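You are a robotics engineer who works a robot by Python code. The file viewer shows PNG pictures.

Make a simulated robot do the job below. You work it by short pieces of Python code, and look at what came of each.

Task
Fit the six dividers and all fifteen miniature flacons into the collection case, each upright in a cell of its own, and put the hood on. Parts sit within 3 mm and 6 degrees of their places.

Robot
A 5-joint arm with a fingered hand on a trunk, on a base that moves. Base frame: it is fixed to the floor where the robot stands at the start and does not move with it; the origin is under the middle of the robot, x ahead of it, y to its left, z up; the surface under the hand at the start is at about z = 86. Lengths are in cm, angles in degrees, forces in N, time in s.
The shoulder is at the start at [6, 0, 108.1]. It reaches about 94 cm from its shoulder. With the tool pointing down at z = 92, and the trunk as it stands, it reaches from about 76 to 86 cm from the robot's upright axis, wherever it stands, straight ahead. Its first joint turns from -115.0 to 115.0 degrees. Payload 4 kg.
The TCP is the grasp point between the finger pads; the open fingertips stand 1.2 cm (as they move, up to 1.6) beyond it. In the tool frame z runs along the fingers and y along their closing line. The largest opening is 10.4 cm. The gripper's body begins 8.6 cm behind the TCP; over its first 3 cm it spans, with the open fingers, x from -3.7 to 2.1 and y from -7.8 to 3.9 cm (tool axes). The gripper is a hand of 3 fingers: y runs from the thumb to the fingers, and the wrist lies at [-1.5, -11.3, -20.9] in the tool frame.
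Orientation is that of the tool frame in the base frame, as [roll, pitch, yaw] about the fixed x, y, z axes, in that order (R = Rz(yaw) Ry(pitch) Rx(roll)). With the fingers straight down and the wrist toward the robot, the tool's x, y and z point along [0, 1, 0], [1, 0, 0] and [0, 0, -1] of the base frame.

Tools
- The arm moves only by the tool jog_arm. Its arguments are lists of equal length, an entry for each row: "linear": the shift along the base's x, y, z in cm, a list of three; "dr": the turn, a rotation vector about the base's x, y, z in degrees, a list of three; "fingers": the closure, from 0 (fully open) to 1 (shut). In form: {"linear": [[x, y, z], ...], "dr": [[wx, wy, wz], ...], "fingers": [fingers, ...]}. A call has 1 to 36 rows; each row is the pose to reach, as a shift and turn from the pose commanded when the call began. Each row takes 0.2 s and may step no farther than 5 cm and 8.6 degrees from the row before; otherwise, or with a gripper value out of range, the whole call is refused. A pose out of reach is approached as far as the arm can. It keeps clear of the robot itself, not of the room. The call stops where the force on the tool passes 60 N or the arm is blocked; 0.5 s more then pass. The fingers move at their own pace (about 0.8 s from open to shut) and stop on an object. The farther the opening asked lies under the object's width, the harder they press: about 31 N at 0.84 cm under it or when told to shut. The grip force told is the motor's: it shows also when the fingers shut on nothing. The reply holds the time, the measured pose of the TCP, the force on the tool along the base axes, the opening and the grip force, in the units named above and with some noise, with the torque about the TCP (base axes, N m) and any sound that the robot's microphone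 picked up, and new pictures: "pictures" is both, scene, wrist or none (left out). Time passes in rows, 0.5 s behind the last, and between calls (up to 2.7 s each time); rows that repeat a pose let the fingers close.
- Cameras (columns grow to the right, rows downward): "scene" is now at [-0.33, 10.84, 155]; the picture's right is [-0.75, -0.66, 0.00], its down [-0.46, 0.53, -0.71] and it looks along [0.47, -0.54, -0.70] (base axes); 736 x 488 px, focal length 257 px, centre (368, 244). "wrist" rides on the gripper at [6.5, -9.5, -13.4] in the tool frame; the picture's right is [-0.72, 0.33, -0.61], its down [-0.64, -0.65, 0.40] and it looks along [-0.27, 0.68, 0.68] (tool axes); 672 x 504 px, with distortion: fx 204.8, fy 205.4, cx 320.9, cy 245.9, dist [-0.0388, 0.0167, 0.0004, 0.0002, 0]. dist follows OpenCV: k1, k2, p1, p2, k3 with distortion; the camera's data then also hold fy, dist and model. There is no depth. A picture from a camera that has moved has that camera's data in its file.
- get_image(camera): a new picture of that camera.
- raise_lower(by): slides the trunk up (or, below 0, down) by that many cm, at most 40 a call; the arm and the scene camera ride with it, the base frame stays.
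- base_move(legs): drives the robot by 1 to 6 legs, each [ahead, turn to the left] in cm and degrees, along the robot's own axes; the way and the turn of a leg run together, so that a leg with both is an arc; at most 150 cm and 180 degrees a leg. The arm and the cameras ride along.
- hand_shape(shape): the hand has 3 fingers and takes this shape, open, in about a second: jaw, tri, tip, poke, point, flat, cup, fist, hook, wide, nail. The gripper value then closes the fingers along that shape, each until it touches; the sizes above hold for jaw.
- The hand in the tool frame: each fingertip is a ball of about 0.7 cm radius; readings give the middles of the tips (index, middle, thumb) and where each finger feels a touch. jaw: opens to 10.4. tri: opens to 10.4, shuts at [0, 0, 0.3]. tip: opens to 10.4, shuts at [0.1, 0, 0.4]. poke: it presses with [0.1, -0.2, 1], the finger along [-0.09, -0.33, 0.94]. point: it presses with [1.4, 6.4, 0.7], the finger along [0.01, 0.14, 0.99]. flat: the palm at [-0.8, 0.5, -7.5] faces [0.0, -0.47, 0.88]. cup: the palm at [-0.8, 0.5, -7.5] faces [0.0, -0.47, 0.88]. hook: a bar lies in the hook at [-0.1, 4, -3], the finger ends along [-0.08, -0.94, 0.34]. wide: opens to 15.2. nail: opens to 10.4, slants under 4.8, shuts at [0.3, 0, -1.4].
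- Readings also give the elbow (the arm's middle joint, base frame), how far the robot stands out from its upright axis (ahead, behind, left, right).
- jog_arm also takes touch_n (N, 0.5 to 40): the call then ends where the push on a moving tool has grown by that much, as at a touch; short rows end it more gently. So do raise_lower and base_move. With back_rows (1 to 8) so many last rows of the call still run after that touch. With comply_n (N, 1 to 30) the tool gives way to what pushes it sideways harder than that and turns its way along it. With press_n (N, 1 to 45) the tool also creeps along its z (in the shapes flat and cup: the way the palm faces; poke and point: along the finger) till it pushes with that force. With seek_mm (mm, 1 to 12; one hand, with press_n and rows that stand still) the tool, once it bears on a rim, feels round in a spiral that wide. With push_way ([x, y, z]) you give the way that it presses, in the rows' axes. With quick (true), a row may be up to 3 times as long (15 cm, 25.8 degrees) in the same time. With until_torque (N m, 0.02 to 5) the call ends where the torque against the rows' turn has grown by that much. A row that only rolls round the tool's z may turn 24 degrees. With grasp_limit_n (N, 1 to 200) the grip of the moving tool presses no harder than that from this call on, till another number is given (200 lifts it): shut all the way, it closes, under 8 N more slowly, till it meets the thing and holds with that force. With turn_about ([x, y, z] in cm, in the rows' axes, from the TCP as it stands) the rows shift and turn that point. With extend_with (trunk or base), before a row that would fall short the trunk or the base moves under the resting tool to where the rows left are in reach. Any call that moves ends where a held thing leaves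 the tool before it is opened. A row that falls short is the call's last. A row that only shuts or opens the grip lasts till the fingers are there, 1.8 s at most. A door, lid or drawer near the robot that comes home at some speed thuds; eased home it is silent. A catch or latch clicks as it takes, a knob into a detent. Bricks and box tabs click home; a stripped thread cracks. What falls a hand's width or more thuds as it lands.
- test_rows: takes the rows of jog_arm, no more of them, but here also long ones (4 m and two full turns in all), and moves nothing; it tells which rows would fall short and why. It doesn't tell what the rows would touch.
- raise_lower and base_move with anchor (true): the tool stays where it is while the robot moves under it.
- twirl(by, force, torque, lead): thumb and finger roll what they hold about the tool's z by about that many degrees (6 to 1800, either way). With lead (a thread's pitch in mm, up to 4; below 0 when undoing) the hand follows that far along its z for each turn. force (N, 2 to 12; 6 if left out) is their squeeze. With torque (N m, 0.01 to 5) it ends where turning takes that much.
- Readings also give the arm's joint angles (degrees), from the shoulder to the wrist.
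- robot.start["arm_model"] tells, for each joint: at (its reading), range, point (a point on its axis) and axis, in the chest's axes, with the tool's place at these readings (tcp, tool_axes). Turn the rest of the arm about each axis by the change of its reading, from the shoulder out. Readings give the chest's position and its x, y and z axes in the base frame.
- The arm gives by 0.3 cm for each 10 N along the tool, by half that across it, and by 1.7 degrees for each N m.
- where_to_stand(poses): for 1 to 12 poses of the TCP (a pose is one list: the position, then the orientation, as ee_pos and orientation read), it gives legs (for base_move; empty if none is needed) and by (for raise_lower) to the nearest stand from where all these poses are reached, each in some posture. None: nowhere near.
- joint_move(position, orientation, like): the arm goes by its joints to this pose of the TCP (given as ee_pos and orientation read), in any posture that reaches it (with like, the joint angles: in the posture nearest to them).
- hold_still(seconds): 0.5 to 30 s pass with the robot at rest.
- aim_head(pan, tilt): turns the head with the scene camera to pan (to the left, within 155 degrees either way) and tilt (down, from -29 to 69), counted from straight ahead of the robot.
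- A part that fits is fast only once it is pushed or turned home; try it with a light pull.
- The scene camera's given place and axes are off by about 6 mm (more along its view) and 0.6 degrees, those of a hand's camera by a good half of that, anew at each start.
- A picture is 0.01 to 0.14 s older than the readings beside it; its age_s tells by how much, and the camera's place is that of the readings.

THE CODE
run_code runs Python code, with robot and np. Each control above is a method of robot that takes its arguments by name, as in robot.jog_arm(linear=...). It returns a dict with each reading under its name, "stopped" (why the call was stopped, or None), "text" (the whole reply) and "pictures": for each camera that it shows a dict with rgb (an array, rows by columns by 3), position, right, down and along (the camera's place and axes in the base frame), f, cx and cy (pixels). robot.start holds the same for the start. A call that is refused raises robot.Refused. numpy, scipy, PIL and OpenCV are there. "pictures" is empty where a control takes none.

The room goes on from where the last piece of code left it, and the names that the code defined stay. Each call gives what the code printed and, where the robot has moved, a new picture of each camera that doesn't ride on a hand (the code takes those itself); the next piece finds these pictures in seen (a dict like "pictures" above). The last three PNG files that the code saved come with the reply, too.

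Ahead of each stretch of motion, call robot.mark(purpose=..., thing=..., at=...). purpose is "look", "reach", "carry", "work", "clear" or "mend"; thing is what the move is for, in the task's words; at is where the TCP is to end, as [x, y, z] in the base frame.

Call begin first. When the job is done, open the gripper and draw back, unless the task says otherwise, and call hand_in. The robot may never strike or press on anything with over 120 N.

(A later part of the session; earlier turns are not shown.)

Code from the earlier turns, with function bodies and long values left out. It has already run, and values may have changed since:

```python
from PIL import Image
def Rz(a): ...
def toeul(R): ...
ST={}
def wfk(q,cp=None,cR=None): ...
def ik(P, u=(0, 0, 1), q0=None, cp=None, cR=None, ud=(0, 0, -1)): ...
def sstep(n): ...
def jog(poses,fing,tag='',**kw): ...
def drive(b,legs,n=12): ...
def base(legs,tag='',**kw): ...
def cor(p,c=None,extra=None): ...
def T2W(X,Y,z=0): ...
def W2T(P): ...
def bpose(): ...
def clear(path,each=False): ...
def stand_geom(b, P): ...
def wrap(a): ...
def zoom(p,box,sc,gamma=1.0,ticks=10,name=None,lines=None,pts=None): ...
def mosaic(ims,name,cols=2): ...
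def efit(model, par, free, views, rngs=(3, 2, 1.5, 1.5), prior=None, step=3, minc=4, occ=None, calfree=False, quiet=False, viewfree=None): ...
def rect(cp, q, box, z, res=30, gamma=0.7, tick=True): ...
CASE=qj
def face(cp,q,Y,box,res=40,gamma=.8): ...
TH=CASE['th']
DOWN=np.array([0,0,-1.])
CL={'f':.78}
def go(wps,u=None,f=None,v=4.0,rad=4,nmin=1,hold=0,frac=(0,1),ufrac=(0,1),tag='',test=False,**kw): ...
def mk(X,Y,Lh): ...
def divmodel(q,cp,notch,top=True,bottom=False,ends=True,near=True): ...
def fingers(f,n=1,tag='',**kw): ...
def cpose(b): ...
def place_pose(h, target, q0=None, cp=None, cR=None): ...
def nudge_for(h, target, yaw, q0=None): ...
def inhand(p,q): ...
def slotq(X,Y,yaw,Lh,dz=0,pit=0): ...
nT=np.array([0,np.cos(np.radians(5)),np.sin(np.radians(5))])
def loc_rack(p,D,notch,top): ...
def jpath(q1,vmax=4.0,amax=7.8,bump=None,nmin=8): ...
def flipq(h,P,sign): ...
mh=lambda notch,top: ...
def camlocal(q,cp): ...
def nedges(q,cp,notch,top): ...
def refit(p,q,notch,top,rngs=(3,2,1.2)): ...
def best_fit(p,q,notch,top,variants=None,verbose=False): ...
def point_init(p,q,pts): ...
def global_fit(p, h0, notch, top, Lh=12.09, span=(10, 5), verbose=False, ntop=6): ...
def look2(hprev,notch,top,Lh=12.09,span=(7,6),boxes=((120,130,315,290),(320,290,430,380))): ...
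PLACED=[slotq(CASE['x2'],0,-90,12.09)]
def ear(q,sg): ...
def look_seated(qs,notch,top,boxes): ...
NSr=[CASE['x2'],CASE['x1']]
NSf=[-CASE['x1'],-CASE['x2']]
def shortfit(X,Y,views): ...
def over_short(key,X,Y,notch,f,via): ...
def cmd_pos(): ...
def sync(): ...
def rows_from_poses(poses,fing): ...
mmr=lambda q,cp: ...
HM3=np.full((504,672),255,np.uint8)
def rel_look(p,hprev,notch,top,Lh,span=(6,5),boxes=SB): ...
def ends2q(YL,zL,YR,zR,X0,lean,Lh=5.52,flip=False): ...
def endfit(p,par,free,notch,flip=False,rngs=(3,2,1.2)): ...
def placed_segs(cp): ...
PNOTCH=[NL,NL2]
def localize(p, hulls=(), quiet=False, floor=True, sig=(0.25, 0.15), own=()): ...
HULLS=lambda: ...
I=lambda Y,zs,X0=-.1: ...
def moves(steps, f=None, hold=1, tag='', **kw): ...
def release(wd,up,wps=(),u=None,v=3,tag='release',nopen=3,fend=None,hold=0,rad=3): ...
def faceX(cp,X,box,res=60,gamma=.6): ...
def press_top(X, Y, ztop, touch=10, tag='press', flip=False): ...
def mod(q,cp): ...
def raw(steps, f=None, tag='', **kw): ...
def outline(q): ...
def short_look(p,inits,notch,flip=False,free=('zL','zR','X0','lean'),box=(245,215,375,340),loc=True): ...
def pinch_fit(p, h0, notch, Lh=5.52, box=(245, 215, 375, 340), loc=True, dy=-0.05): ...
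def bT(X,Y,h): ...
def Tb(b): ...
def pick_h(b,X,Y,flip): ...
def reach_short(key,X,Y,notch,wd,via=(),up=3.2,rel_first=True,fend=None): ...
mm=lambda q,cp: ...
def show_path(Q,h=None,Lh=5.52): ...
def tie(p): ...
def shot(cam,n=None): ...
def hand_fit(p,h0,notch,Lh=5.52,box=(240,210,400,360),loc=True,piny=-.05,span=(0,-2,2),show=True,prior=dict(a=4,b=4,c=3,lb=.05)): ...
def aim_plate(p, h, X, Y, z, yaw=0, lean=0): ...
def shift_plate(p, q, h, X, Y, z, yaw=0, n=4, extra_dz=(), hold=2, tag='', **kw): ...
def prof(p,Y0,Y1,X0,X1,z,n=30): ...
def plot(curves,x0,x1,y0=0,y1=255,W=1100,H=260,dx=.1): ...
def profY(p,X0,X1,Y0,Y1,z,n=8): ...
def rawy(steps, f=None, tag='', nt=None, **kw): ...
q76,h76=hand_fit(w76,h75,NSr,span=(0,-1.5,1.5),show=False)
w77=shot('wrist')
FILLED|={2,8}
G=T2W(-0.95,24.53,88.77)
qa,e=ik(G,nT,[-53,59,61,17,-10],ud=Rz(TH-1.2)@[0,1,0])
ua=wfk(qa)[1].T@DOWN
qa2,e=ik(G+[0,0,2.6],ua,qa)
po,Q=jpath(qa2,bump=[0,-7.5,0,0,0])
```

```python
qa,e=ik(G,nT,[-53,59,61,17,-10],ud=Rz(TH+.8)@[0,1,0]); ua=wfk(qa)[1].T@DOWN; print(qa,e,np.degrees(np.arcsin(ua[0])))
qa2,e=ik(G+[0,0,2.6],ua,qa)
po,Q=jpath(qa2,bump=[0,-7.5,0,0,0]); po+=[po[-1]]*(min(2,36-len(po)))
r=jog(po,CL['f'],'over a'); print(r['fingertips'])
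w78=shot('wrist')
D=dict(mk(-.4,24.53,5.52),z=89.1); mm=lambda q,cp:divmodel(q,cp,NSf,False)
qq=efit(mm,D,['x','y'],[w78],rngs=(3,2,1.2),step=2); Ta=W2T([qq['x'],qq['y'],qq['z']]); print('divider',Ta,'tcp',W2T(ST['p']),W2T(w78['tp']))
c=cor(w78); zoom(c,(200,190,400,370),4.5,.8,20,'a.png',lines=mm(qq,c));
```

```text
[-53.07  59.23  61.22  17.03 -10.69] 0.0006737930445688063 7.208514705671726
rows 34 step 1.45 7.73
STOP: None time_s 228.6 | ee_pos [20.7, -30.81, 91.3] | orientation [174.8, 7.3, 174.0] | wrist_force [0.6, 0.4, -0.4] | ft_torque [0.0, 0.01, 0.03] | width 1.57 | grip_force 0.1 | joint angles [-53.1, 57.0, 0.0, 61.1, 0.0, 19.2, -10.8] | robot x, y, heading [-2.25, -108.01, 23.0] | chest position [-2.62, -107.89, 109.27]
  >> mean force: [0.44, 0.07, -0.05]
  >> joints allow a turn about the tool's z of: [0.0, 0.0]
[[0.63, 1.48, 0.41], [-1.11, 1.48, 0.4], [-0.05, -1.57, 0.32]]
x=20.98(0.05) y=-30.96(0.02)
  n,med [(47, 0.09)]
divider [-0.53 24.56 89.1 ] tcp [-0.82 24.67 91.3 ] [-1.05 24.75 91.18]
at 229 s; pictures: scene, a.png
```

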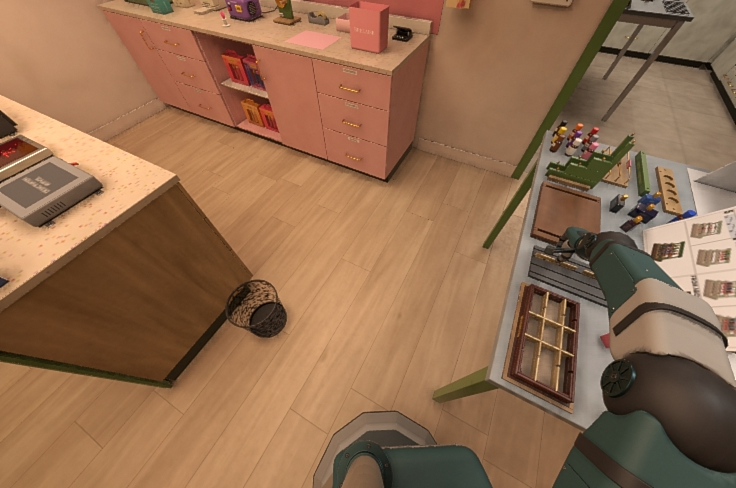

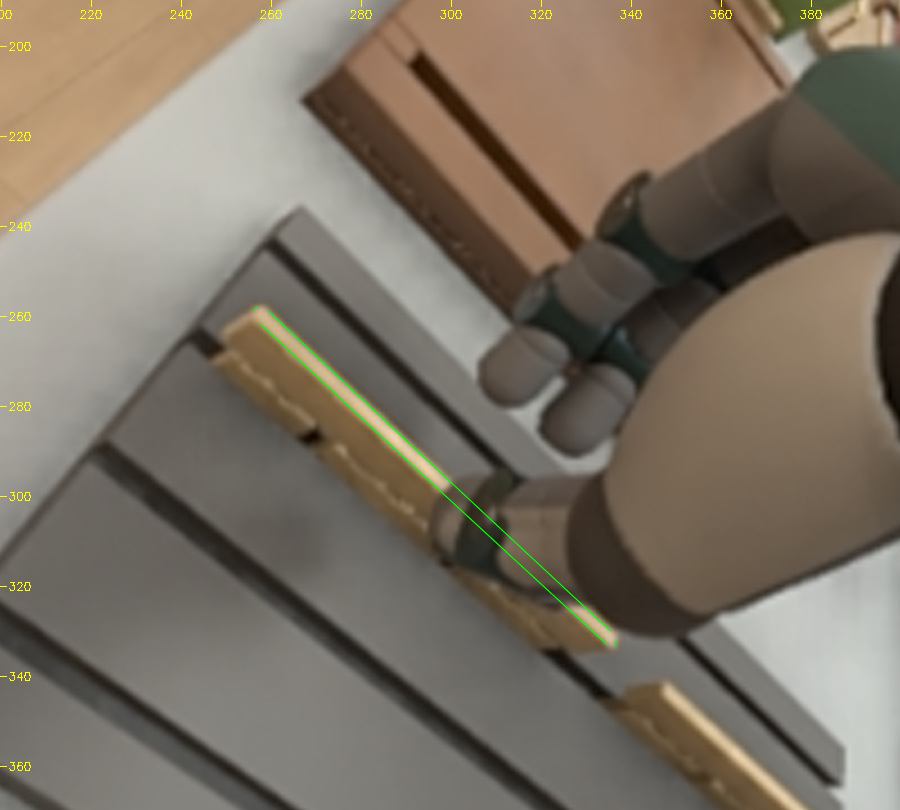

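```python
robot.mark(purpose='reach',thing='short divider',at=T2W(-1.03,24.58,88.75).round(1).tolist())
t=sstep(5); r=rawy([(0.02*min(1,2*k),-0.17*min(1,2*k),-2.46*k,0) for k in t],tag='down a',touch_n=4)
if not r['stopped']:
    r=fingers(1.0,2,'grip a',grasp_limit_n=8); print(r['fingertips'])
    w79=shot('wrist'); w79['mask']=HM3
    D=dict(mk(-.53,24.56,5.52),z=89.1)
    qa3=efit(mm,D,['x','y'],[w79],rngs=(3,2,1.2),step=2); print(W2T([qa3['x'],qa3['y'],qa3['z']]),W2T(w79['tp']))
    ha=(w79['tR'].T@(np.array([qa3['x'],qa3['y'],89.1])-w79['tp']),w79['tR'].T@Rz(TH+180)); print(ha[0],toeul(ha[1]))
    robot.mark(purpose='carry',thing='short divider',at=T2W(.5,-6.3,92.5).round(1).tolist())
    r=go([ST['p']+[0,0,5.5]],v=1.6,tag='lift a')
    w80=shot('wrist'); w80['mask']=HM3
    q80,h80=hand_fit(w80,ha,NSr,loc=False)
```

```text
STOP: None time_s 230.2 | ee_pos [20.55, -31.1, 88.81] | orientation [174.9, 7.3, 174.0] | wrist_force [0.5, -0.2, 0.1] | ft_torque [0.01, -0.01, 0.01] | width 1.57 | grip_force 0.1 | joint angles [-53.1, 58.7, 0.0, 62.3, 0.0, 16.3, -10.8] | robot x, y, heading [-2.25, -108.01, 23.0] | chest position [-2.62, -107.91, 109.27]
  >> joints allow a turn about the tool's z of: [0.0, 0.0]
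force [ 0.52 -0.14  0.1 ]
STOP: None time_s 231.4 | ee_pos [20.56, -31.07, 88.79] | orientation [174.9, 7.3, 174.0] | wrist_force [0.3, 0.7, 0.0] | ft_torque [0.0, 0.02, 0.0] | width 0.0 | grip_force 7.9 | joint angles [-53.1, 58.7, 0.0, 62.3, 0.0, 16.3, -10.8] | robot x, y, heading [-2.25, -108.01, 23.0] | chest position [-2.62, -107.89, 109.27]
  >> mean force: [-0.15, 0.45, 0.06]
  >> touch: [[0.6, 0.17, 0.43], [-1.05, 0.14, 0.4], [-0.04, -0.13, 0.37]]
  >> joints allow a turn about the tool's z of: [0.0, 0.0]
[[0.62, 0.66, 0.33], [-1.06, 0.61, 0.37], [-0.02, -0.77, 0.36]]
x=21.29(0.05) y=-31.12(0.02)
  n,med [(50, 0.22)]
[-0.19 24.44 89.1 ] [-0.8  24.51 88.69]
[-0.65 -0.05 -0.33] [-174.65    7.26    1.6 ]
STOP: None time_s 232.9 | ee_pos [20.64, -31.15, 94.17] | orientation [174.9, 7.4, 174.1] | wrist_force [0.4, 0.1, -0.1] | ft_torque [-0.02, -0.03, -0.01] | width 0.0 | grip_force 8.1 | joint angles [-53.0, 54.3, 0.0, 61.3, 0.0, 21.7, -10.8] | robot x, y, heading [-2.25, -108.01, 23.0] | chest position [-2.62, -107.89, 109.27]
  >> touch: [[0.64, 0.17, 0.4], [-1.13, 0.08, 0.43], [0.09, -0.15, 0.29]]
  >> joints allow a turn about the tool's z of: [0.0, 0.0]
   err [ 0.08 -0.08 -0.12] [-0.01 -0.1   0.06]
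score 52 centre [-0.16 24.44 94.52] yaw -178.35 pit -2.08 lean 3.03 ears [ 5.11 24.52 93.08] [-5.52 24.22 93.46] feet [ 4.83 24.45 91.84] [-5.32 24.16 92.21]
score 52 centre [-0.16 24.44 94.52] yaw -178.20 pit -2.26 lean 2.99 ears [ 5.1  24.54 93.06] [-5.52 24.2  93.48] feet [ 4.82 24.46 91.82] [-5.33 24.14 92.22]
score 52 centre [-0.16 24.44 94.52] yaw -178.21 pit -2.25 lean 2.99 ears [ 5.1  24.54 93.06] [-5.52 24.2  93.48] feet [ 4.82 24.46 91.82] [-5.33 24.14 92.22]
in hand [-0.69  0.05 -0.28] [-171.88    9.56    0.1 ]
at 233 s; pictures: scene, a.png
```

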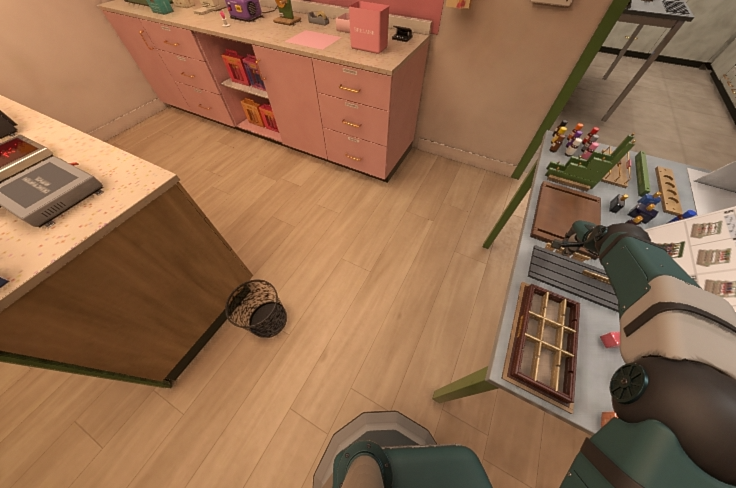

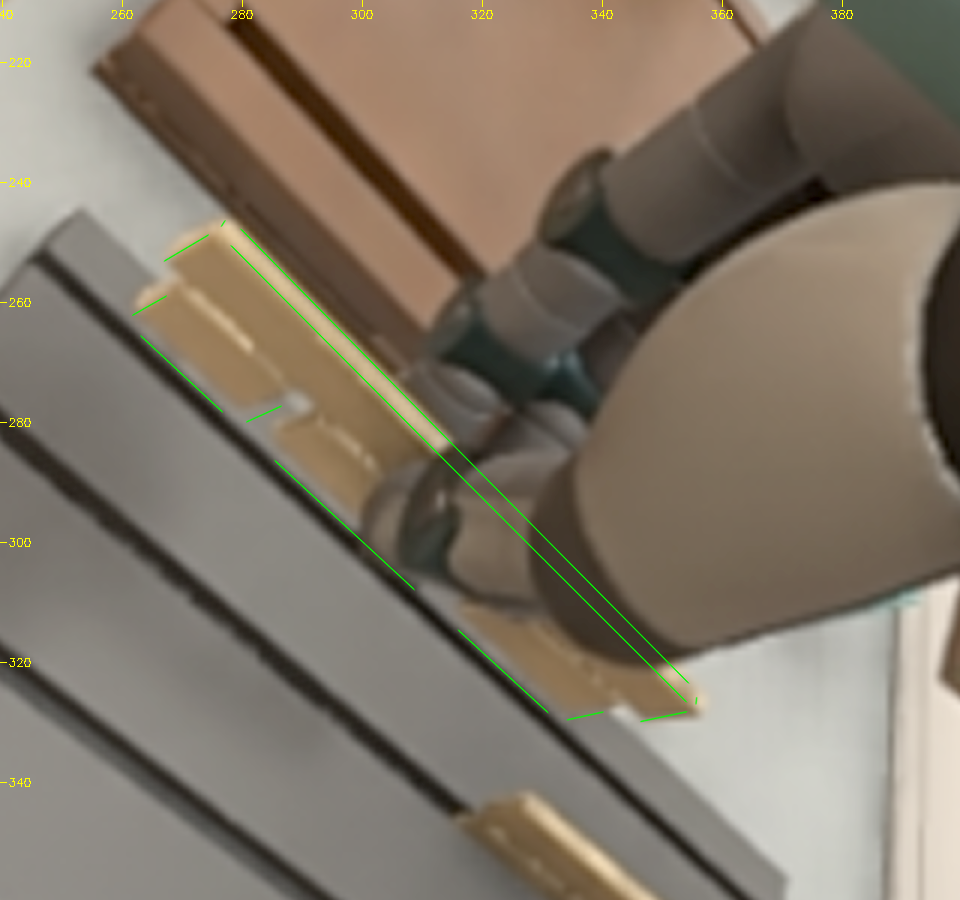

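```python
tgt=T2W(0.02,CASE['y4'],92.6); qf0=[-53,47,84,91,168]
d=nudge_for(ha,tgt,TH,qf0); print('nudge',d)
bb=drive(bpose(),[[d,0]],1)[-1]; P,R,qup,yw,e=place_pose(ha,tgt+[0,0,3.5],qf0,*cpose(bb)); print(Tb(bb),qup,e,W2T(wfk(qup)[0]))
po,Q=jpath(qup,bump=[0,-7,0,0,0]); show_path(Q,ha)
r=jog(po,1.0,'flip a')
w81=shot('wrist'); w81['mask']=HM3
q81,h81=hand_fit(w81,ha,NSr,loc=True)
print('nudge',nudge_for(h81,tgt,TH,ST['q']),nudge_for(ha,tgt,TH,ST['q']))
```

```text
nudge 4.681252586954749
[-10.77 -52.3   29.81] [-53.05  41.14  83.07  98.5  169.08] 4.3398141036567827e-13 [-3.44 -8.72 95.68]
rows 35 step 1.64 7.61
[-53.  54.  61.  22. -10.] tcp [ 21. -31.  94.] cam [ 11. -41. 106.] wrist [ 18. -44. 114.] lowest 92.1
[-53.  54.  62.  23.  -7.] tcp [ 20. -32.  95.] cam [ 11. -41. 107.] wrist [ 18. -44. 115.] lowest 92.1
[-53.  52.  63.  26.  -0.] tcp [ 20. -33.  95.] cam [ 11. -41. 108.] wrist [ 18. -44. 116.] lowest 92.2
[-53.  50.  64.  31.  10.] tcp [ 19. -34.  96.] cam [ 10. -40. 110.] wrist [ 18. -45. 117.] lowest 92.5
[-53.  48.  65.  36.  23.] tcp [ 17. -36.  97.] cam [ 10. -40. 113.] wrist [ 18. -46. 119.] lowest 93.1
[-53.  46.  67.  42.  36.] tcp [ 16. -37.  98.] cam [ 11. -39. 115.] wrist [ 18. -46. 120.] lowest 93.9
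[-53.  44.  69.  47.  49.] tcp [ 16. -39.  99.] cam [ 12. -39. 116.] wrist [ 18. -47. 121.] lowest 94.7
[-53.  42.  70.  53.  63.] tcp [ 15. -41.  99.] cam [ 13. -39. 116.] wrist [ 17. -48. 122.] lowest 95.4
[-53.  41.  72.  59.  76.] tcp [ 15. -43.  99.] cam [ 14. -39. 116.] wrist [ 17. -48. 122.] lowest 96.0
[-53.  40.  73.  64.  89.] tcp [ 14. -45.  99.] cam [ 16. -40. 115.] wrist [ 17. -49. 122.] lowest 96.3
[-53.  40.  75.  70. 102.] tcp [ 14. -48.  98.] cam [ 18. -41. 114.] wrist [ 17. -49. 122.] lowest 96.3
[-53.  39.  77.  76. 115.] tcp [ 14. -51.  97.] cam [ 19. -43. 112.] wrist [ 17. -49. 121.] lowest 95.1
[-53.  40.  78.  81. 129.] tcp [ 14. -53.  97.] cam [ 21. -45. 110.] wrist [ 17. -50. 120.] lowest 93.9
[-53.  40.  80.  87. 142.] tcp [ 14. -57.  96.] cam [ 22. -48. 109.] wrist [ 17. -50. 119.] lowest 93.1
[-53.  40.  81.  92. 154.] tcp [ 14. -60.  96.] cam [ 23. -50. 108.] wrist [ 17. -50. 117.] lowest 92.9
[-53.  41.  82.  96. 162.] tcp [ 14. -62.  96.] cam [ 23. -52. 107.] wrist [ 17. -50. 116.] lowest 93.1
[-53.  41.  83.  98. 167.] tcp [ 14. -63.  96.] cam [ 23. -53. 107.] wrist [ 17. -51. 116.] lowest 93.4
[-53.  41.  83.  99. 169.] tcp [ 14. -64.  96.] cam [ 23. -54. 107.] wrist [ 17. -51. 115.] lowest 93.6
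STOP: None time_s 240.1 | ee_pos [14.17, -63.73, 95.72] | orientation [174.6, 7.4, -5.9] | wrist_force [-0.1, 0.2, 0.6] | ft_torque [-0.02, -0.02, 0.0] | width 0.0 | grip_force 7.9 | joint angles [-53.2, 41.0, 0.0, 83.2, 0.0, 98.6, 169.0] | robot x, y, heading [-2.25, -108.01, 23.0] | chest position [-2.61, -107.92, 109.27]
  >> touch: [[0.72, 0.26, 0.36], [-0.95, 0.25, 0.24], [-0.01, -0.23, 0.29]]
  >> joints allow a turn about the tool's z of: [0.0, 0.0]
loc: shift [ 0.   -0.04  0.08] rot [-0.11 -0.04  0.13] score 434 [(150, 0.09), (102, 0.05), (2, 0.35), (279, 0.2)]
score 54 centre [-3.94 -8.83 96.16] yaw -0.71 pit 0.50 lean -0.07 ears [-9.27 -8.76 94.96] [ 1.37 -8.89 94.86] feet [-9.04 -8.77 93.7 ] [ 1.12 -8.89 93.62]
score 54 centre [-3.94 -8.83 96.16] yaw -0.78 pit 0.56 lean -0.07 ears [-9.27 -8.76 94.96] [ 1.37 -8.9  94.85] feet [-9.04 -8.76 93.71] [ 1.12 -8.9  93.61]
score 53 centre [-3.94 -8.83 96.16] yaw -0.70 pit 0.44 lean -0.12 ears [-9.27 -8.76 94.95] [ 1.37 -8.89 94.87] feet [-9.04 -8.77 93.7 ] [ 1.12 -8.89 93.62]
in hand [-0.53 -0.02 -0.4 ] [-174.42    6.67    2.6 ]
nudge 5.922755802186491 4.660056981300331
at 240 s; pictures: scene, a.png
```

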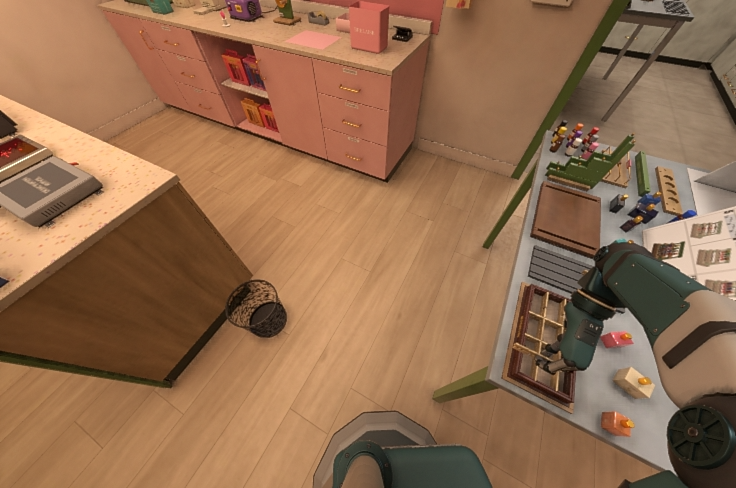

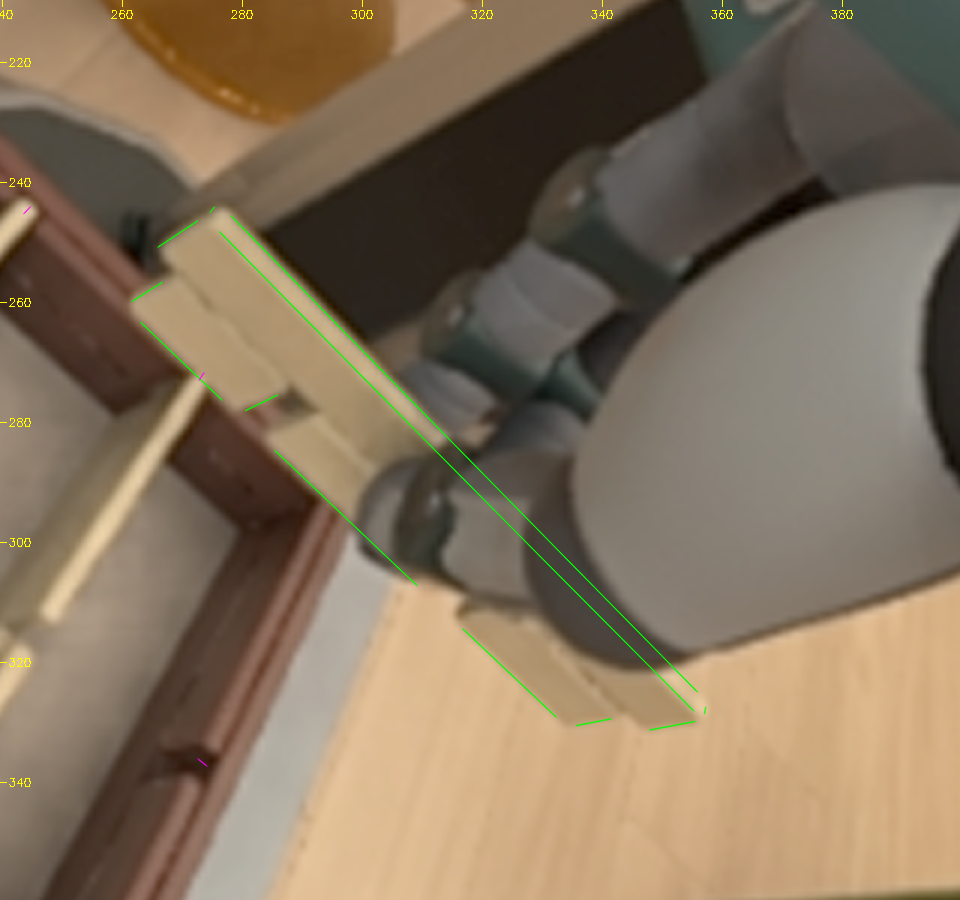

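```python
r=base([[5.7,0]],'nudge a')
w82=shot('wrist'); w82['mask']=HM3
q82,h82=hand_fit(w82,h81,NSr,span=(0,-1.5,1.5),show=False)
P,R=aim_plate(w82,h82,0.02,CASE['y4'],92.75)
r=go([P+[0,0,1.5],P],R.T@DOWN,v=1.6,rad=1.5,hold=2,tag='above y4')
w83=shot('wrist'); w83['mask']=HM3
q83,h83=hand_fit(w83,h82,NSr,span=(0,-1.5,1.5))
```

```text
STOP: None time_s 241.3 | ee_pos [19.1, -61.62, 95.66] | orientation [174.6, 7.4, -5.8] | wrist_force [0.6, -0.6, 0.7] | ft_torque [0.0, 0.01, 0.0] | width 0.0 | grip_force 7.4 | joint angles [-53.1, 41.0, 0.0, 83.3, 0.0, 98.5, 169.0] | robot x, y, heading [2.37, -105.67, 23.1] | chest position [2.37, -105.76, 109.2]
  >> touch: [[0.76, 0.23, 0.42], [-1.02, 0.15, 0.27], [0.14, -0.19, 0.35]]
loc: shift [ 0.13 -0.1  -0.  ] rot [-0.02  0.09 -0.06] score 346 [(141, 0.14), (88, 0.08), (2, 0.68), (235, 0.31)]
score 52 centre [ 0.81 -6.25 96.1 ] yaw -1.02 pit 0.80 lean -0.56 ears [-4.53 -6.17 94.93] [ 6.11 -6.36 94.78] feet [-4.3  -6.19 93.67] [ 5.85 -6.37 93.53]
score 52 centre [ 0.81 -6.25 96.11] yaw -1.04 pit 0.85 lean -0.55 ears [-4.53 -6.17 94.94] [ 6.11 -6.36 94.78] feet [-4.31 -6.18 93.68] [ 5.85 -6.37 93.53]
score 52 centre [ 0.81 -6.25 96.11] yaw -1.04 pit 0.85 lean -0.55 ears [-4.53 -6.17 94.94] [ 6.11 -6.36 94.78] feet [-4.31 -6.18 93.68] [ 5.85 -6.37 93.53]
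in hand [-0.52 -0.02 -0.39] [-174.91    6.59    2.78]
aim [ 0.39 -6.26 92.28] [-54.11  43.23  85.22  93.84 168.8 ] pit 0.72 e 0.000
STOP: None time_s 242.3 | ee_pos [18.41, -61.79, 92.08] | orientation [175.2, 7.6, -4.5] | wrist_force [-0.3, 0.1, -0.1] | ft_torque [0.0, 0.01, -0.03] | width 0.0 | grip_force 7.9 | joint angles [-53.9, 43.3, 0.0, 85.3, 0.0, 93.6, 168.5] | robot x, y, heading [2.36, -105.68, 23.1] | chest position [2.45, -105.73, 109.26]
  >> mean force: [0.08, 0.2, -0.02]
  >> touch: [[0.67, 0.21, 0.41], [-1.01, 0.19, 0.29], [0.08, -0.16, 0.3]]
  >> joints allow a turn about the tool's z of: [0.0, 0.0]
   err [ 0.18 -0.12 -0.2 ] [-0.02  0.08  0.05]
loc: shift [ 0.11 -0.07 -0.04] rot [-0.11 -0.13 -0.07] score 322 [(120, 0.21), (88, 0.11), (0, 0), (219, 0.24)]
score 55 centre [ 0.18 -6.34 92.55] yaw 0.05 pit 0.74 lean -0.02 ears [-5.16 -6.35 91.37] [ 5.48 -6.34 91.23] feet [-4.93 -6.35 90.12] [ 5.22 -6.34 89.99]
score 55 centre [ 0.18 -6.34 92.56] yaw -0.03 pit 0.91 lean 0.02 ears [-5.16 -6.33 91.4 ] [ 5.48 -6.34 91.23] feet [-4.94 -6.33 90.14] [ 5.22 -6.34 89.98]
score 55 centre [ 0.18 -6.34 92.56] yaw -0.01 pit 0.89 lean 0.02 ears [-5.16 -6.33 91.4 ] [ 5.48 -6.34 91.23] feet [-4.94 -6.33 90.14] [ 5.22 -6.34 89.98]
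in hand [-0.52 -0.01 -0.38] [-174.85    6.67    2.87]
at 242 s; pictures: scene, a.png
```

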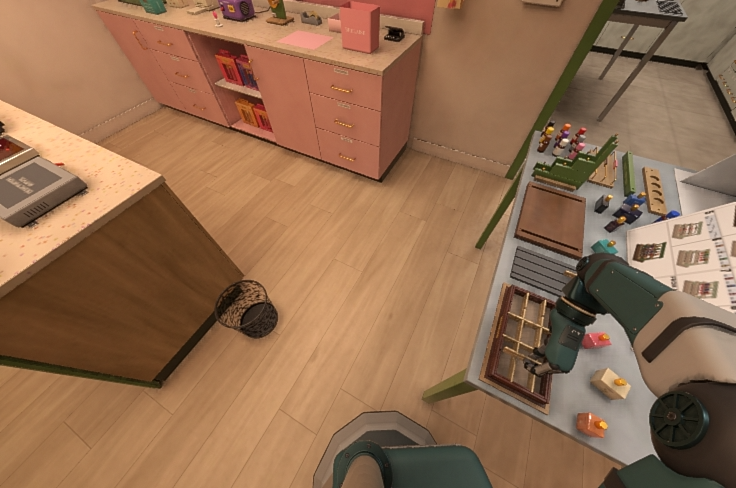

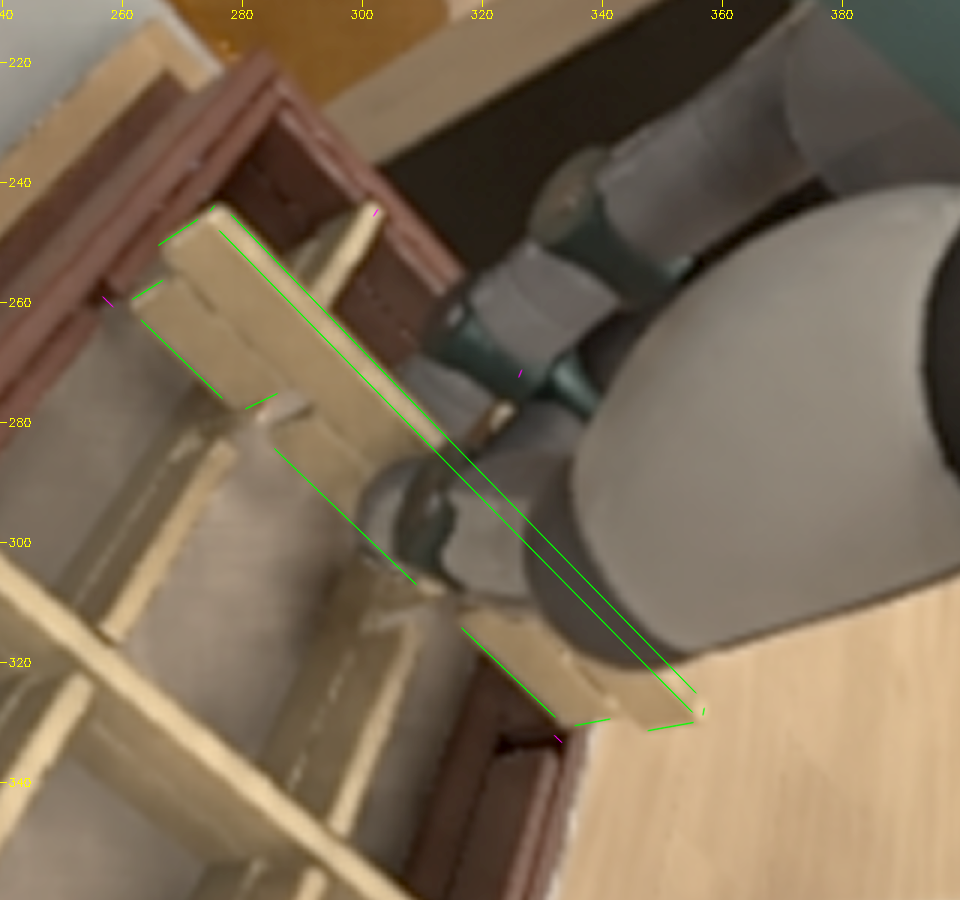

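```python
robot.mark(purpose='work',thing='short divider, into its slots',at=T2W(.5,-6.3,89.2).round(1).tolist())
dx,dy=-0.135,-0.005
r=rawy([(dx*.6,dy,-0.05,0),(dx,dy,-0.2,0)]+[(dx,dy,-z,0) for z in (0.45,0.75,1.05,1.3,1.48,1.57,1.57,1.57)],tag='a feet',touch_n=3.5)
w84=shot('wrist'); w84['mask']=HM3
q84,h84=hand_fit(w84,h83,NSr,span=(0,-1.5,1.5),show=False)
mosaic([face(cor(p),CASE,y,(-6,6,87.5,92),res=100,gamma=.7) for p,y in ((w84,-6.15),)],'b.png',1)
```

```text
STOP: None time_s 244.5 | ee_pos [18.18, -61.71, 90.87] | orientation [175.3, 7.6, -4.4] | wrist_force [0.4, -0.1, 0.0] | ft_torque [-0.01, -0.01, -0.01] | width 0.0 | grip_force 8.1 | joint angles [-54.2, 44.7, 0.0, 85.5, 0.0, 92.1, 168.7] | robot x, y, heading [2.36, -105.68, 23.1] | chest position [2.45, -105.73, 109.26]
  >> mean force: [-0.12, 0.07, -0.32]
  >> touch: [[0.54, 0.17, 0.43], [-0.97, 0.19, 0.25], [0.08, -0.23, 0.33]]
  >> joints allow a turn about the tool's z of: [0.0, 0.0]
force [-0.13  0.06 -0.32]
loc: shift [ 0.03 -0.07 -0.  ] rot [-0.04 -0.    0.03] score 299 [(116, 0.19), (81, 0.1), (0, 0), (265, 0.45)]
score 51 centre [-0.09 -6.39 91.13] yaw -0.75 pit 0.95 lean 0.63 ears [-5.43 -6.3  89.97] [ 5.2  -6.44 89.79] feet [-5.21 -6.29 88.72] [ 4.94 -6.43 88.55]
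score 51 centre [-0.09 -6.39 91.13] yaw -0.73 pit 0.93 lean 0.62 ears [-5.43 -6.31 89.97] [ 5.21 -6.44 89.8 ] feet [-5.21 -6.3  88.72] [ 4.95 -6.42 88.55]
score 51 centre [-0.09 -6.39 91.13] yaw -0.70 pit 0.89 lean 0.61 ears [-5.43 -6.31 89.97] [ 5.21 -6.44 89.8 ] feet [-5.21 -6.3  88.71] [ 4.95 -6.42 88.56]
in hand [-0.6  -0.01 -0.38] [-174.12    6.41    3.76]
at 245 s; pictures: scene, b.png
```

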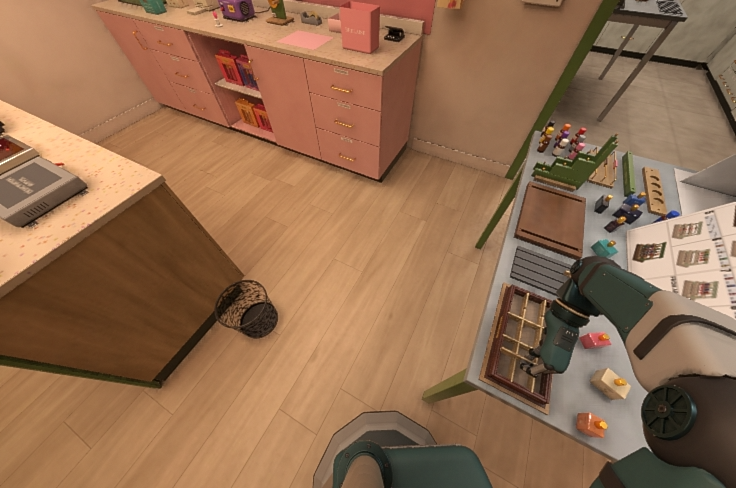

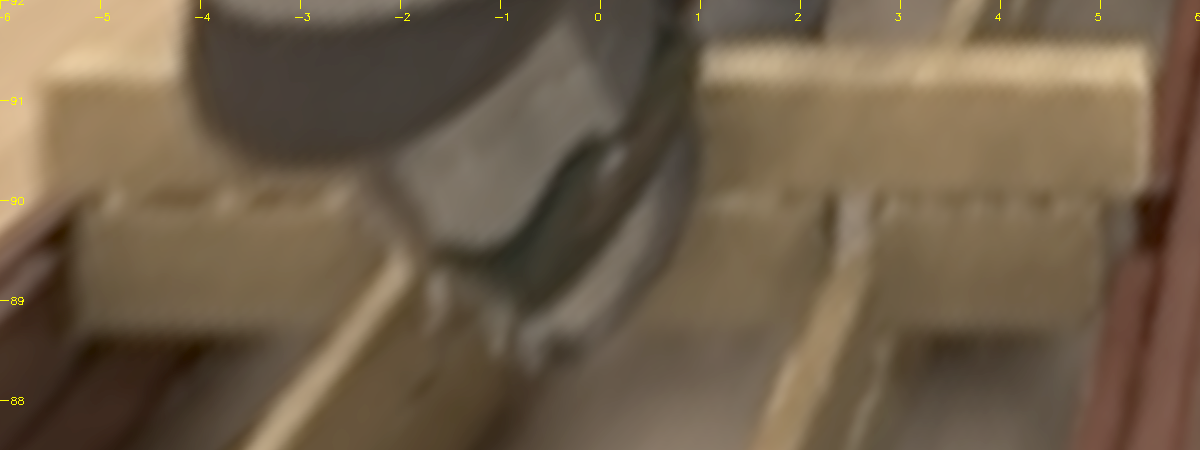

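```python
dx,dy,yw=0.125,0.045,0.4
r=rawy([(dx*.6,dy*.6,-0.01,yw*.6),(dx,dy,-0.05,yw)]+[(dx,dy,-z,yw) for z in (0.14,0.28,0.42,0.52,0.56,0.56,0.56)],tag='a ears',touch_n=3.5)
w85=shot('wrist'); w85['mask']=HM3
q85,h85=hand_fit(w85,h84,NSr,span=(0,-1.5,1.5),show=False)
mosaic([face(cor(p),CASE,y,(-6,6,87.5,92),res=100,gamma=.7) for p,y in ((w85,-6.15),)],'b.png',1)
```

```text
STOP: None time_s 246.6 | ee_pos [18.24, -61.69, 90.3] | orientation [175.1, 8.1, -4.0] | wrist_force [1.6, -0.6, 1.7] | ft_torque [-0.02, 0.0, 0.01] | width 0.0 | grip_force 7.6 | joint angles [-54.1, 45.4, 0.0, 85.2, 0.0, 92.0, 168.0] | robot x, y, heading [2.36, -105.67, 23.1] | chest position [2.48, -105.74, 109.26]
  >> mean force: [2.73, -0.12, 0.9]
  >> touch: [[0.64, 0.24, 0.39], [-1.01, 0.19, 0.32], [0.13, -0.23, 0.35]]
  >> joints allow a turn about the tool's z of: [0.0, 0.0]
force [2.72 0.2  0.9 ]
loc: shift [ 0.16 -0.07 -0.14] rot [-0.09  0.04 -0.03] score 290 [(117, 0.23), (78, 0.07), (0, 0), (223, 0.31)]
score 49 centre [ 0.03 -6.31 90.65] yaw -0.52 pit 1.36 lean 0.76 ears [-5.32 -6.24 89.53] [ 5.32 -6.34 89.27] feet [-5.11 -6.23 88.27] [ 5.05 -6.32 88.03]
score 48 centre [ 0.03 -6.31 90.65] yaw -0.50 pit 1.34 lean 0.76 ears [-5.32 -6.25 89.52] [ 5.32 -6.34 89.28] feet [-5.11 -6.23 88.27] [ 5.05 -6.32 88.03]
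score 48 centre [ 0.03 -6.31 90.65] yaw -0.48 pit 1.32 lean 0.74 ears [-5.32 -6.25 89.52] [ 5.32 -6.33 89.28] feet [-5.1  -6.23 88.27] [ 5.05 -6.32 88.04]
in hand [-0.56  0.01 -0.39] [-173.73    6.39    3.91]
at 247 s; pictures: scene, b.png
```

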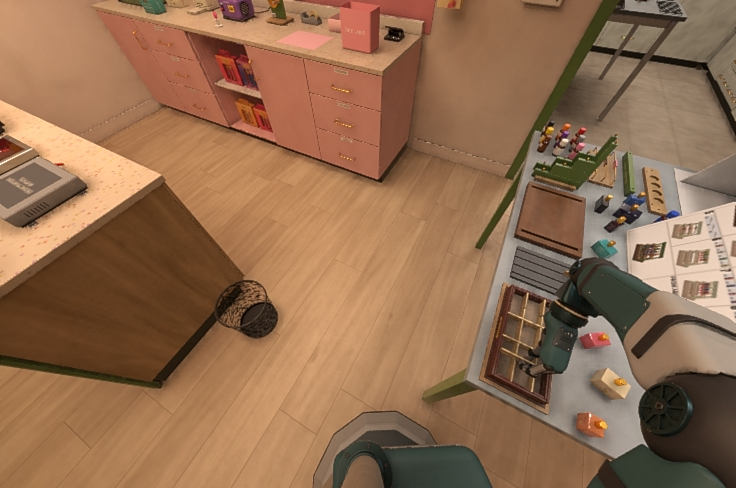

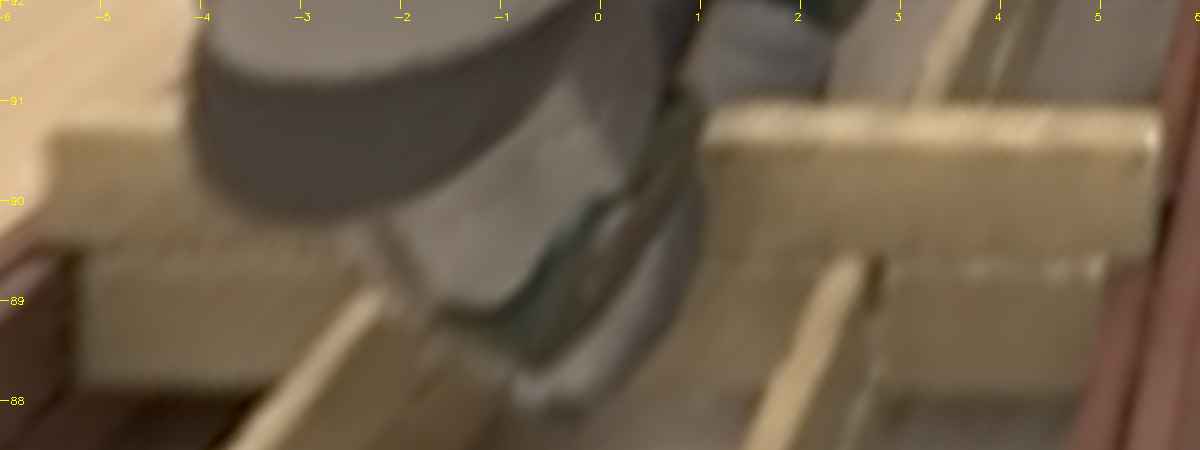

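```python
dx,dy,yw=0.085,-0.01,0.0
r=rawy([(dx*.6,dy*.6,0.02,0),(dx,dy,0.01,0)]+[(dx,dy,-z,0) for z in (0.06,0.15,0.23,0.26,0.26,0.26)],tag='a in',touch_n=4)
w86=shot('wrist'); w86['mask']=HM3
q86,h86=hand_fit(w86,h85,NSr,span=(0,-1.5,1.5),show=False)
mosaic([face(cor(p),CASE,y,(-6,6,87.5,92),res=100,gamma=.7) for p,y in ((w86,-6.15),)],'b.png',1)
```

```text
STOP: None time_s 248.5 | ee_pos [18.46, -61.55, 90.0] | orientation [175.1, 8.2, -4.0] | wrist_force [1.2, -1.2, 2.0] | ft_torque [-0.01, 0.02, 0.01] | width 0.0 | grip_force 7.6 | joint angles [-54.0, 45.8, 0.0, 85.0, 0.0, 91.8, 167.9] | robot x, y, heading [2.36, -105.68, 23.1] | chest position [2.46, -105.74, 109.26]
  >> mean force: [1.32, -0.54, 1.09]
  >> touch: [[0.7, 0.13, 0.39], [-1.1, 0.2, 0.3], [0.04, -0.3, 0.43]]
  >> joints allow a turn about the tool's z of: [0.0, 0.0]
force [ 1.37 -0.38  1.09]
loc: shift [ 0.13 -0.07 -0.07] rot [-0.05  0.08 -0.09] score 283 [(112, 0.24), (75, 0.09), (0, 0), (263, 0.38)]
score 43 centre [ 0.12 -6.35 90.33] yaw -0.20 pit 4.36 lean 0.13 ears [-5.28 -6.33 89.49] [ 5.33 -6.36 88.68] feet [-5.14 -6.32 88.22] [ 4.99 -6.36 87.45]
score 43 centre [ 0.12 -6.35 90.33] yaw -0.20 pit 4.34 lean 0.09 ears [-5.28 -6.33 89.48] [ 5.33 -6.36 88.68] feet [-5.14 -6.32 88.22] [ 4.99 -6.36 87.45]
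score 43 centre [ 0.12 -6.35 90.33] yaw -0.17 pit 4.30 lean 0.08 ears [-5.28 -6.33 89.48] [ 5.33 -6.36 88.68] feet [-5.14 -6.33 88.22] [ 5.   -6.36 87.45]
in hand [-0.52 -0.01 -0.38] [-174.53    3.62    3.27]
at 249 s; pictures: scene, b.png
```

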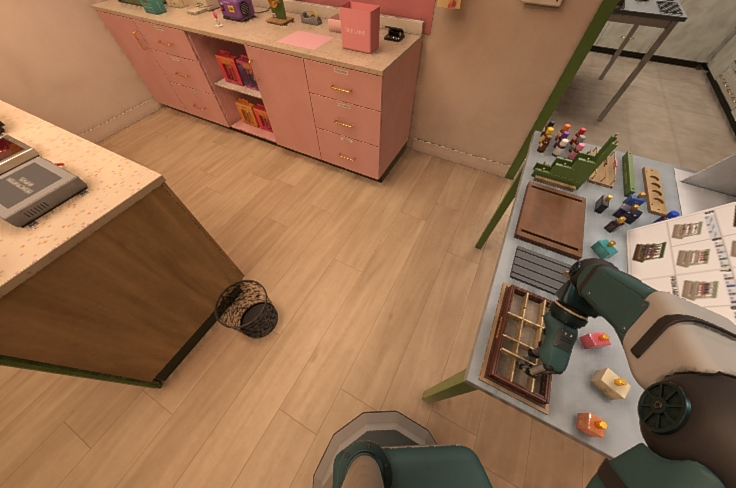

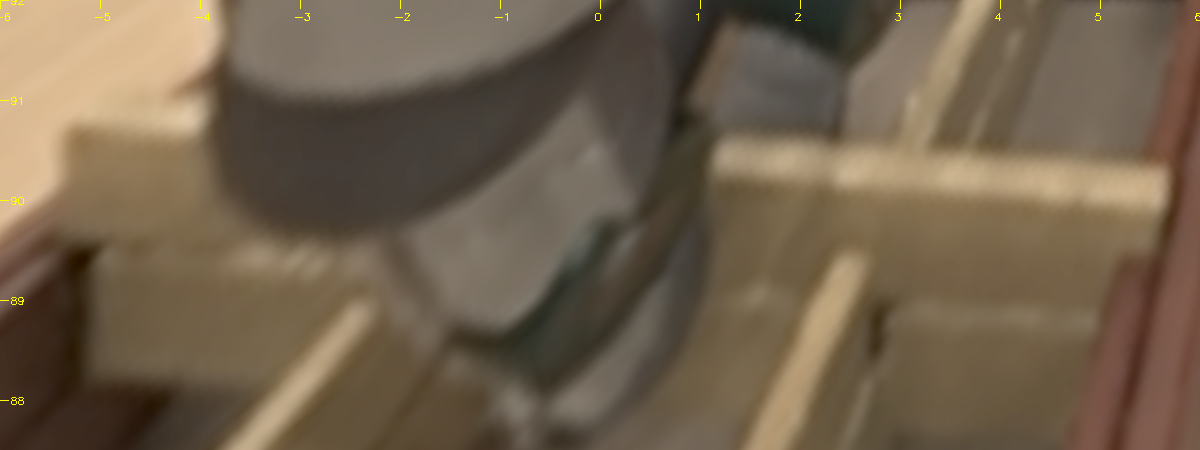

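```python
r=rawy([(-0.02,0,0.08,0),(-0.045,0,0.18,-0.3),(-0.06,0,0.28,-0.7),(-0.06,0,0.34,-1.0),(-0.02,0,0.38,-1.0),(0.03,0,0.38,-1.0)]+[(0.03,0,0.38,-1.0)]*2,tag='a uncock')
w87=shot('wrist'); w87['mask']=HM3
q87,h87=hand_fit(w87,h85,NSr,span=(0,-1.5,1.5),show=False)
mosaic([face(cor(p),CASE,y,(-6,6,87.5,92),res=100,gamma=.7) for p,y in ((w87,-6.15),)],'b.png',1)
```

```text
STOP: None time_s 250.8 | ee_pos [18.35, -61.63, 90.41] | orientation [175.6, 7.0, -5.1] | wrist_force [-0.1, -2.2, -0.3] | ft_torque [-0.02, 0.04, -0.01] | width 0.0 | grip_force 8.0 | joint angles [-54.1, 45.2, 0.0, 85.2, 0.0, 91.5, 169.6] | robot x, y, heading [2.36, -105.68, 23.1] | chest position [2.45, -105.74, 109.26]
  >> mean force: [-0.22, -0.94, 0.24]
  >> touch: [[0.67, 0.26, 0.46], [-1.11, 0.21, 0.43], [0.03, -0.24, 0.33]]
  >> joints allow a turn about the tool's z of: [0.0, 0.0]
force [-0.11 -0.96  0.24]
loc: shift [ 0.22 -0.27 -0.09] rot [ 0.04  0.08 -0.06] score 357 [(111, 0.2), (80, 0.11), (0, 0), (262, 0.2)]
score 46 centre [ 0.12 -6.29 90.65] yaw -0.53 pit 1.78 lean 0.39 ears [-5.24 -6.23 89.57] [ 5.4  -6.33 89.24] feet [-5.03 -6.23 88.31] [ 5.12 -6.32 87.99]
score 46 centre [ 0.12 -6.29 90.65] yaw -0.49 pit 1.73 lean 0.36 ears [-5.24 -6.23 89.56] [ 5.4  -6.32 89.24] feet [-5.03 -6.23 88.31] [ 5.12 -6.31 88.  ]
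score 46 centre [ 0.12 -6.29 90.65] yaw -0.51 pit 1.75 lean 0.37 ears [-5.24 -6.23 89.57] [ 5.4  -6.33 89.24] feet [-5.03 -6.23 88.31] [ 5.12 -6.32 88.  ]
in hand [-0.54 -0.   -0.39] [-174.95    5.      2.65]
at 251 s; pictures: scene, b.png
```

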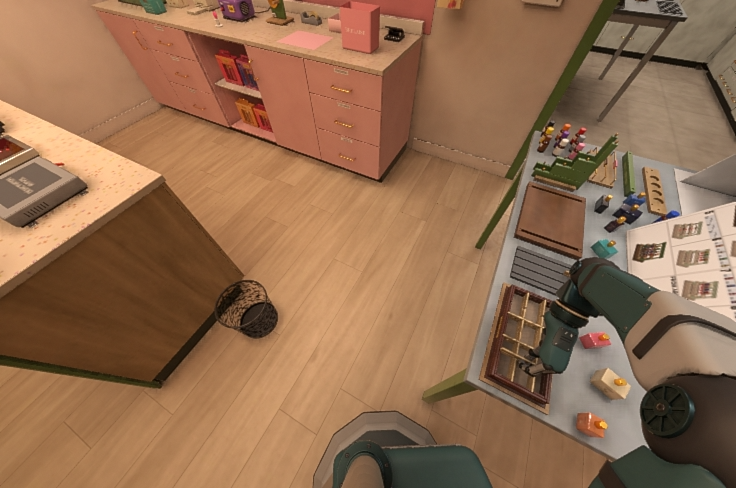

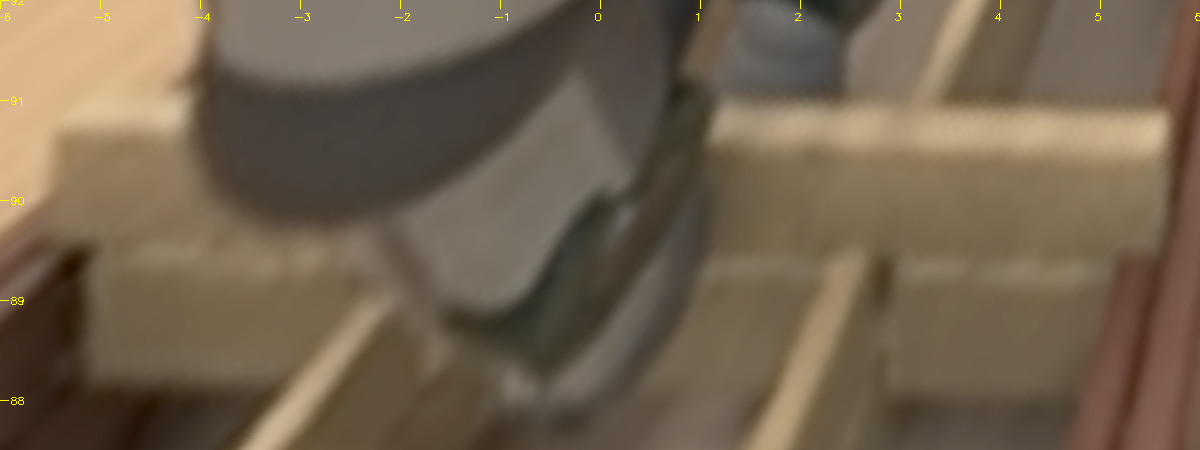

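```python
dy,yw=-0.05,0.3
r=rawy([(0,dy*.7,0.01,yw*.7),(0,dy,0,yw)]+[(0,dy,-z,yw) for z in (0.07,0.16,0.24,0.27,0.27,0.27)],tag='a in2',touch_n=4)
w88=shot('wrist'); w88['mask']=HM3
q88,h88=hand_fit(w88,h87,NSr,span=(0,-1.5,1.5),show=False)
mosaic([face(cor(p),CASE,y,(-6,6,87.5,92),res=100,gamma=.7) for p,y in ((w88,-6.15),)],'b.png',1)
```

```text
STOP: stopped in row 7: the force on the tool changed by as much as was asked; the commanded pose now lies on the row's line, as far along as the tool got time_s 252.8 | ee_pos [18.4, -61.71, 90.17] | orientation [175.4, 7.3, -4.5] | wrist_force [1.7, -0.4, 0.2] | ft_torque [0.0, 0.04, -0.01] | width 0.0 | grip_force 7.9 | joint angles [-54.1, 45.6, 0.0, 85.2, 0.0, 91.4, 168.9] | robot x, y, heading [2.36, -105.68, 23.1] | chest position [2.47, -105.74, 109.26]
  >> touch: [[0.69, 0.25, 0.42], [-1.12, 0.22, 0.36], [0.05, -0.21, 0.27]]
  >> joints allow a turn about the tool's z of: [0.0, 0.0]
  >> stopped in row 7: the force on the tool changed by as much as was asked; the commanded pose now lies on the row's line, as far along as the tool got
force [ 1.74 -0.2   0.2 ]
loc: shift [ 0.16 -0.2  -0.02] rot [ 0.   -0.01 -0.03] score 340 [(112, 0.19), (77, 0.11), (0, 0), (260, 0.21)]
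score 41 centre [ 0.14 -6.36 90.39] yaw -0.28 pit 3.69 lean 1.61 ears [-5.25 -6.3  89.48] [ 5.37 -6.35 88.8 ] feet [-5.09 -6.27 88.22] [ 5.05 -6.32 87.57]
score 41 centre [ 0.14 -6.36 90.39] yaw -0.30 pit 3.71 lean 1.62 ears [-5.25 -6.3  89.48] [ 5.37 -6.36 88.79] feet [-5.09 -6.27 88.22] [ 5.05 -6.32 87.56]
score 41 centre [ 0.14 -6.36 90.39] yaw -0.26 pit 3.68 lean 1.52 ears [-5.25 -6.31 89.48] [ 5.37 -6.35 88.8 ] feet [-5.09 -6.27 88.22] [ 5.05 -6.32 87.57]
in hand [-0.5   0.02 -0.42] [-173.41    3.64    2.73]
at 253 s; pictures: scene, b.png
```

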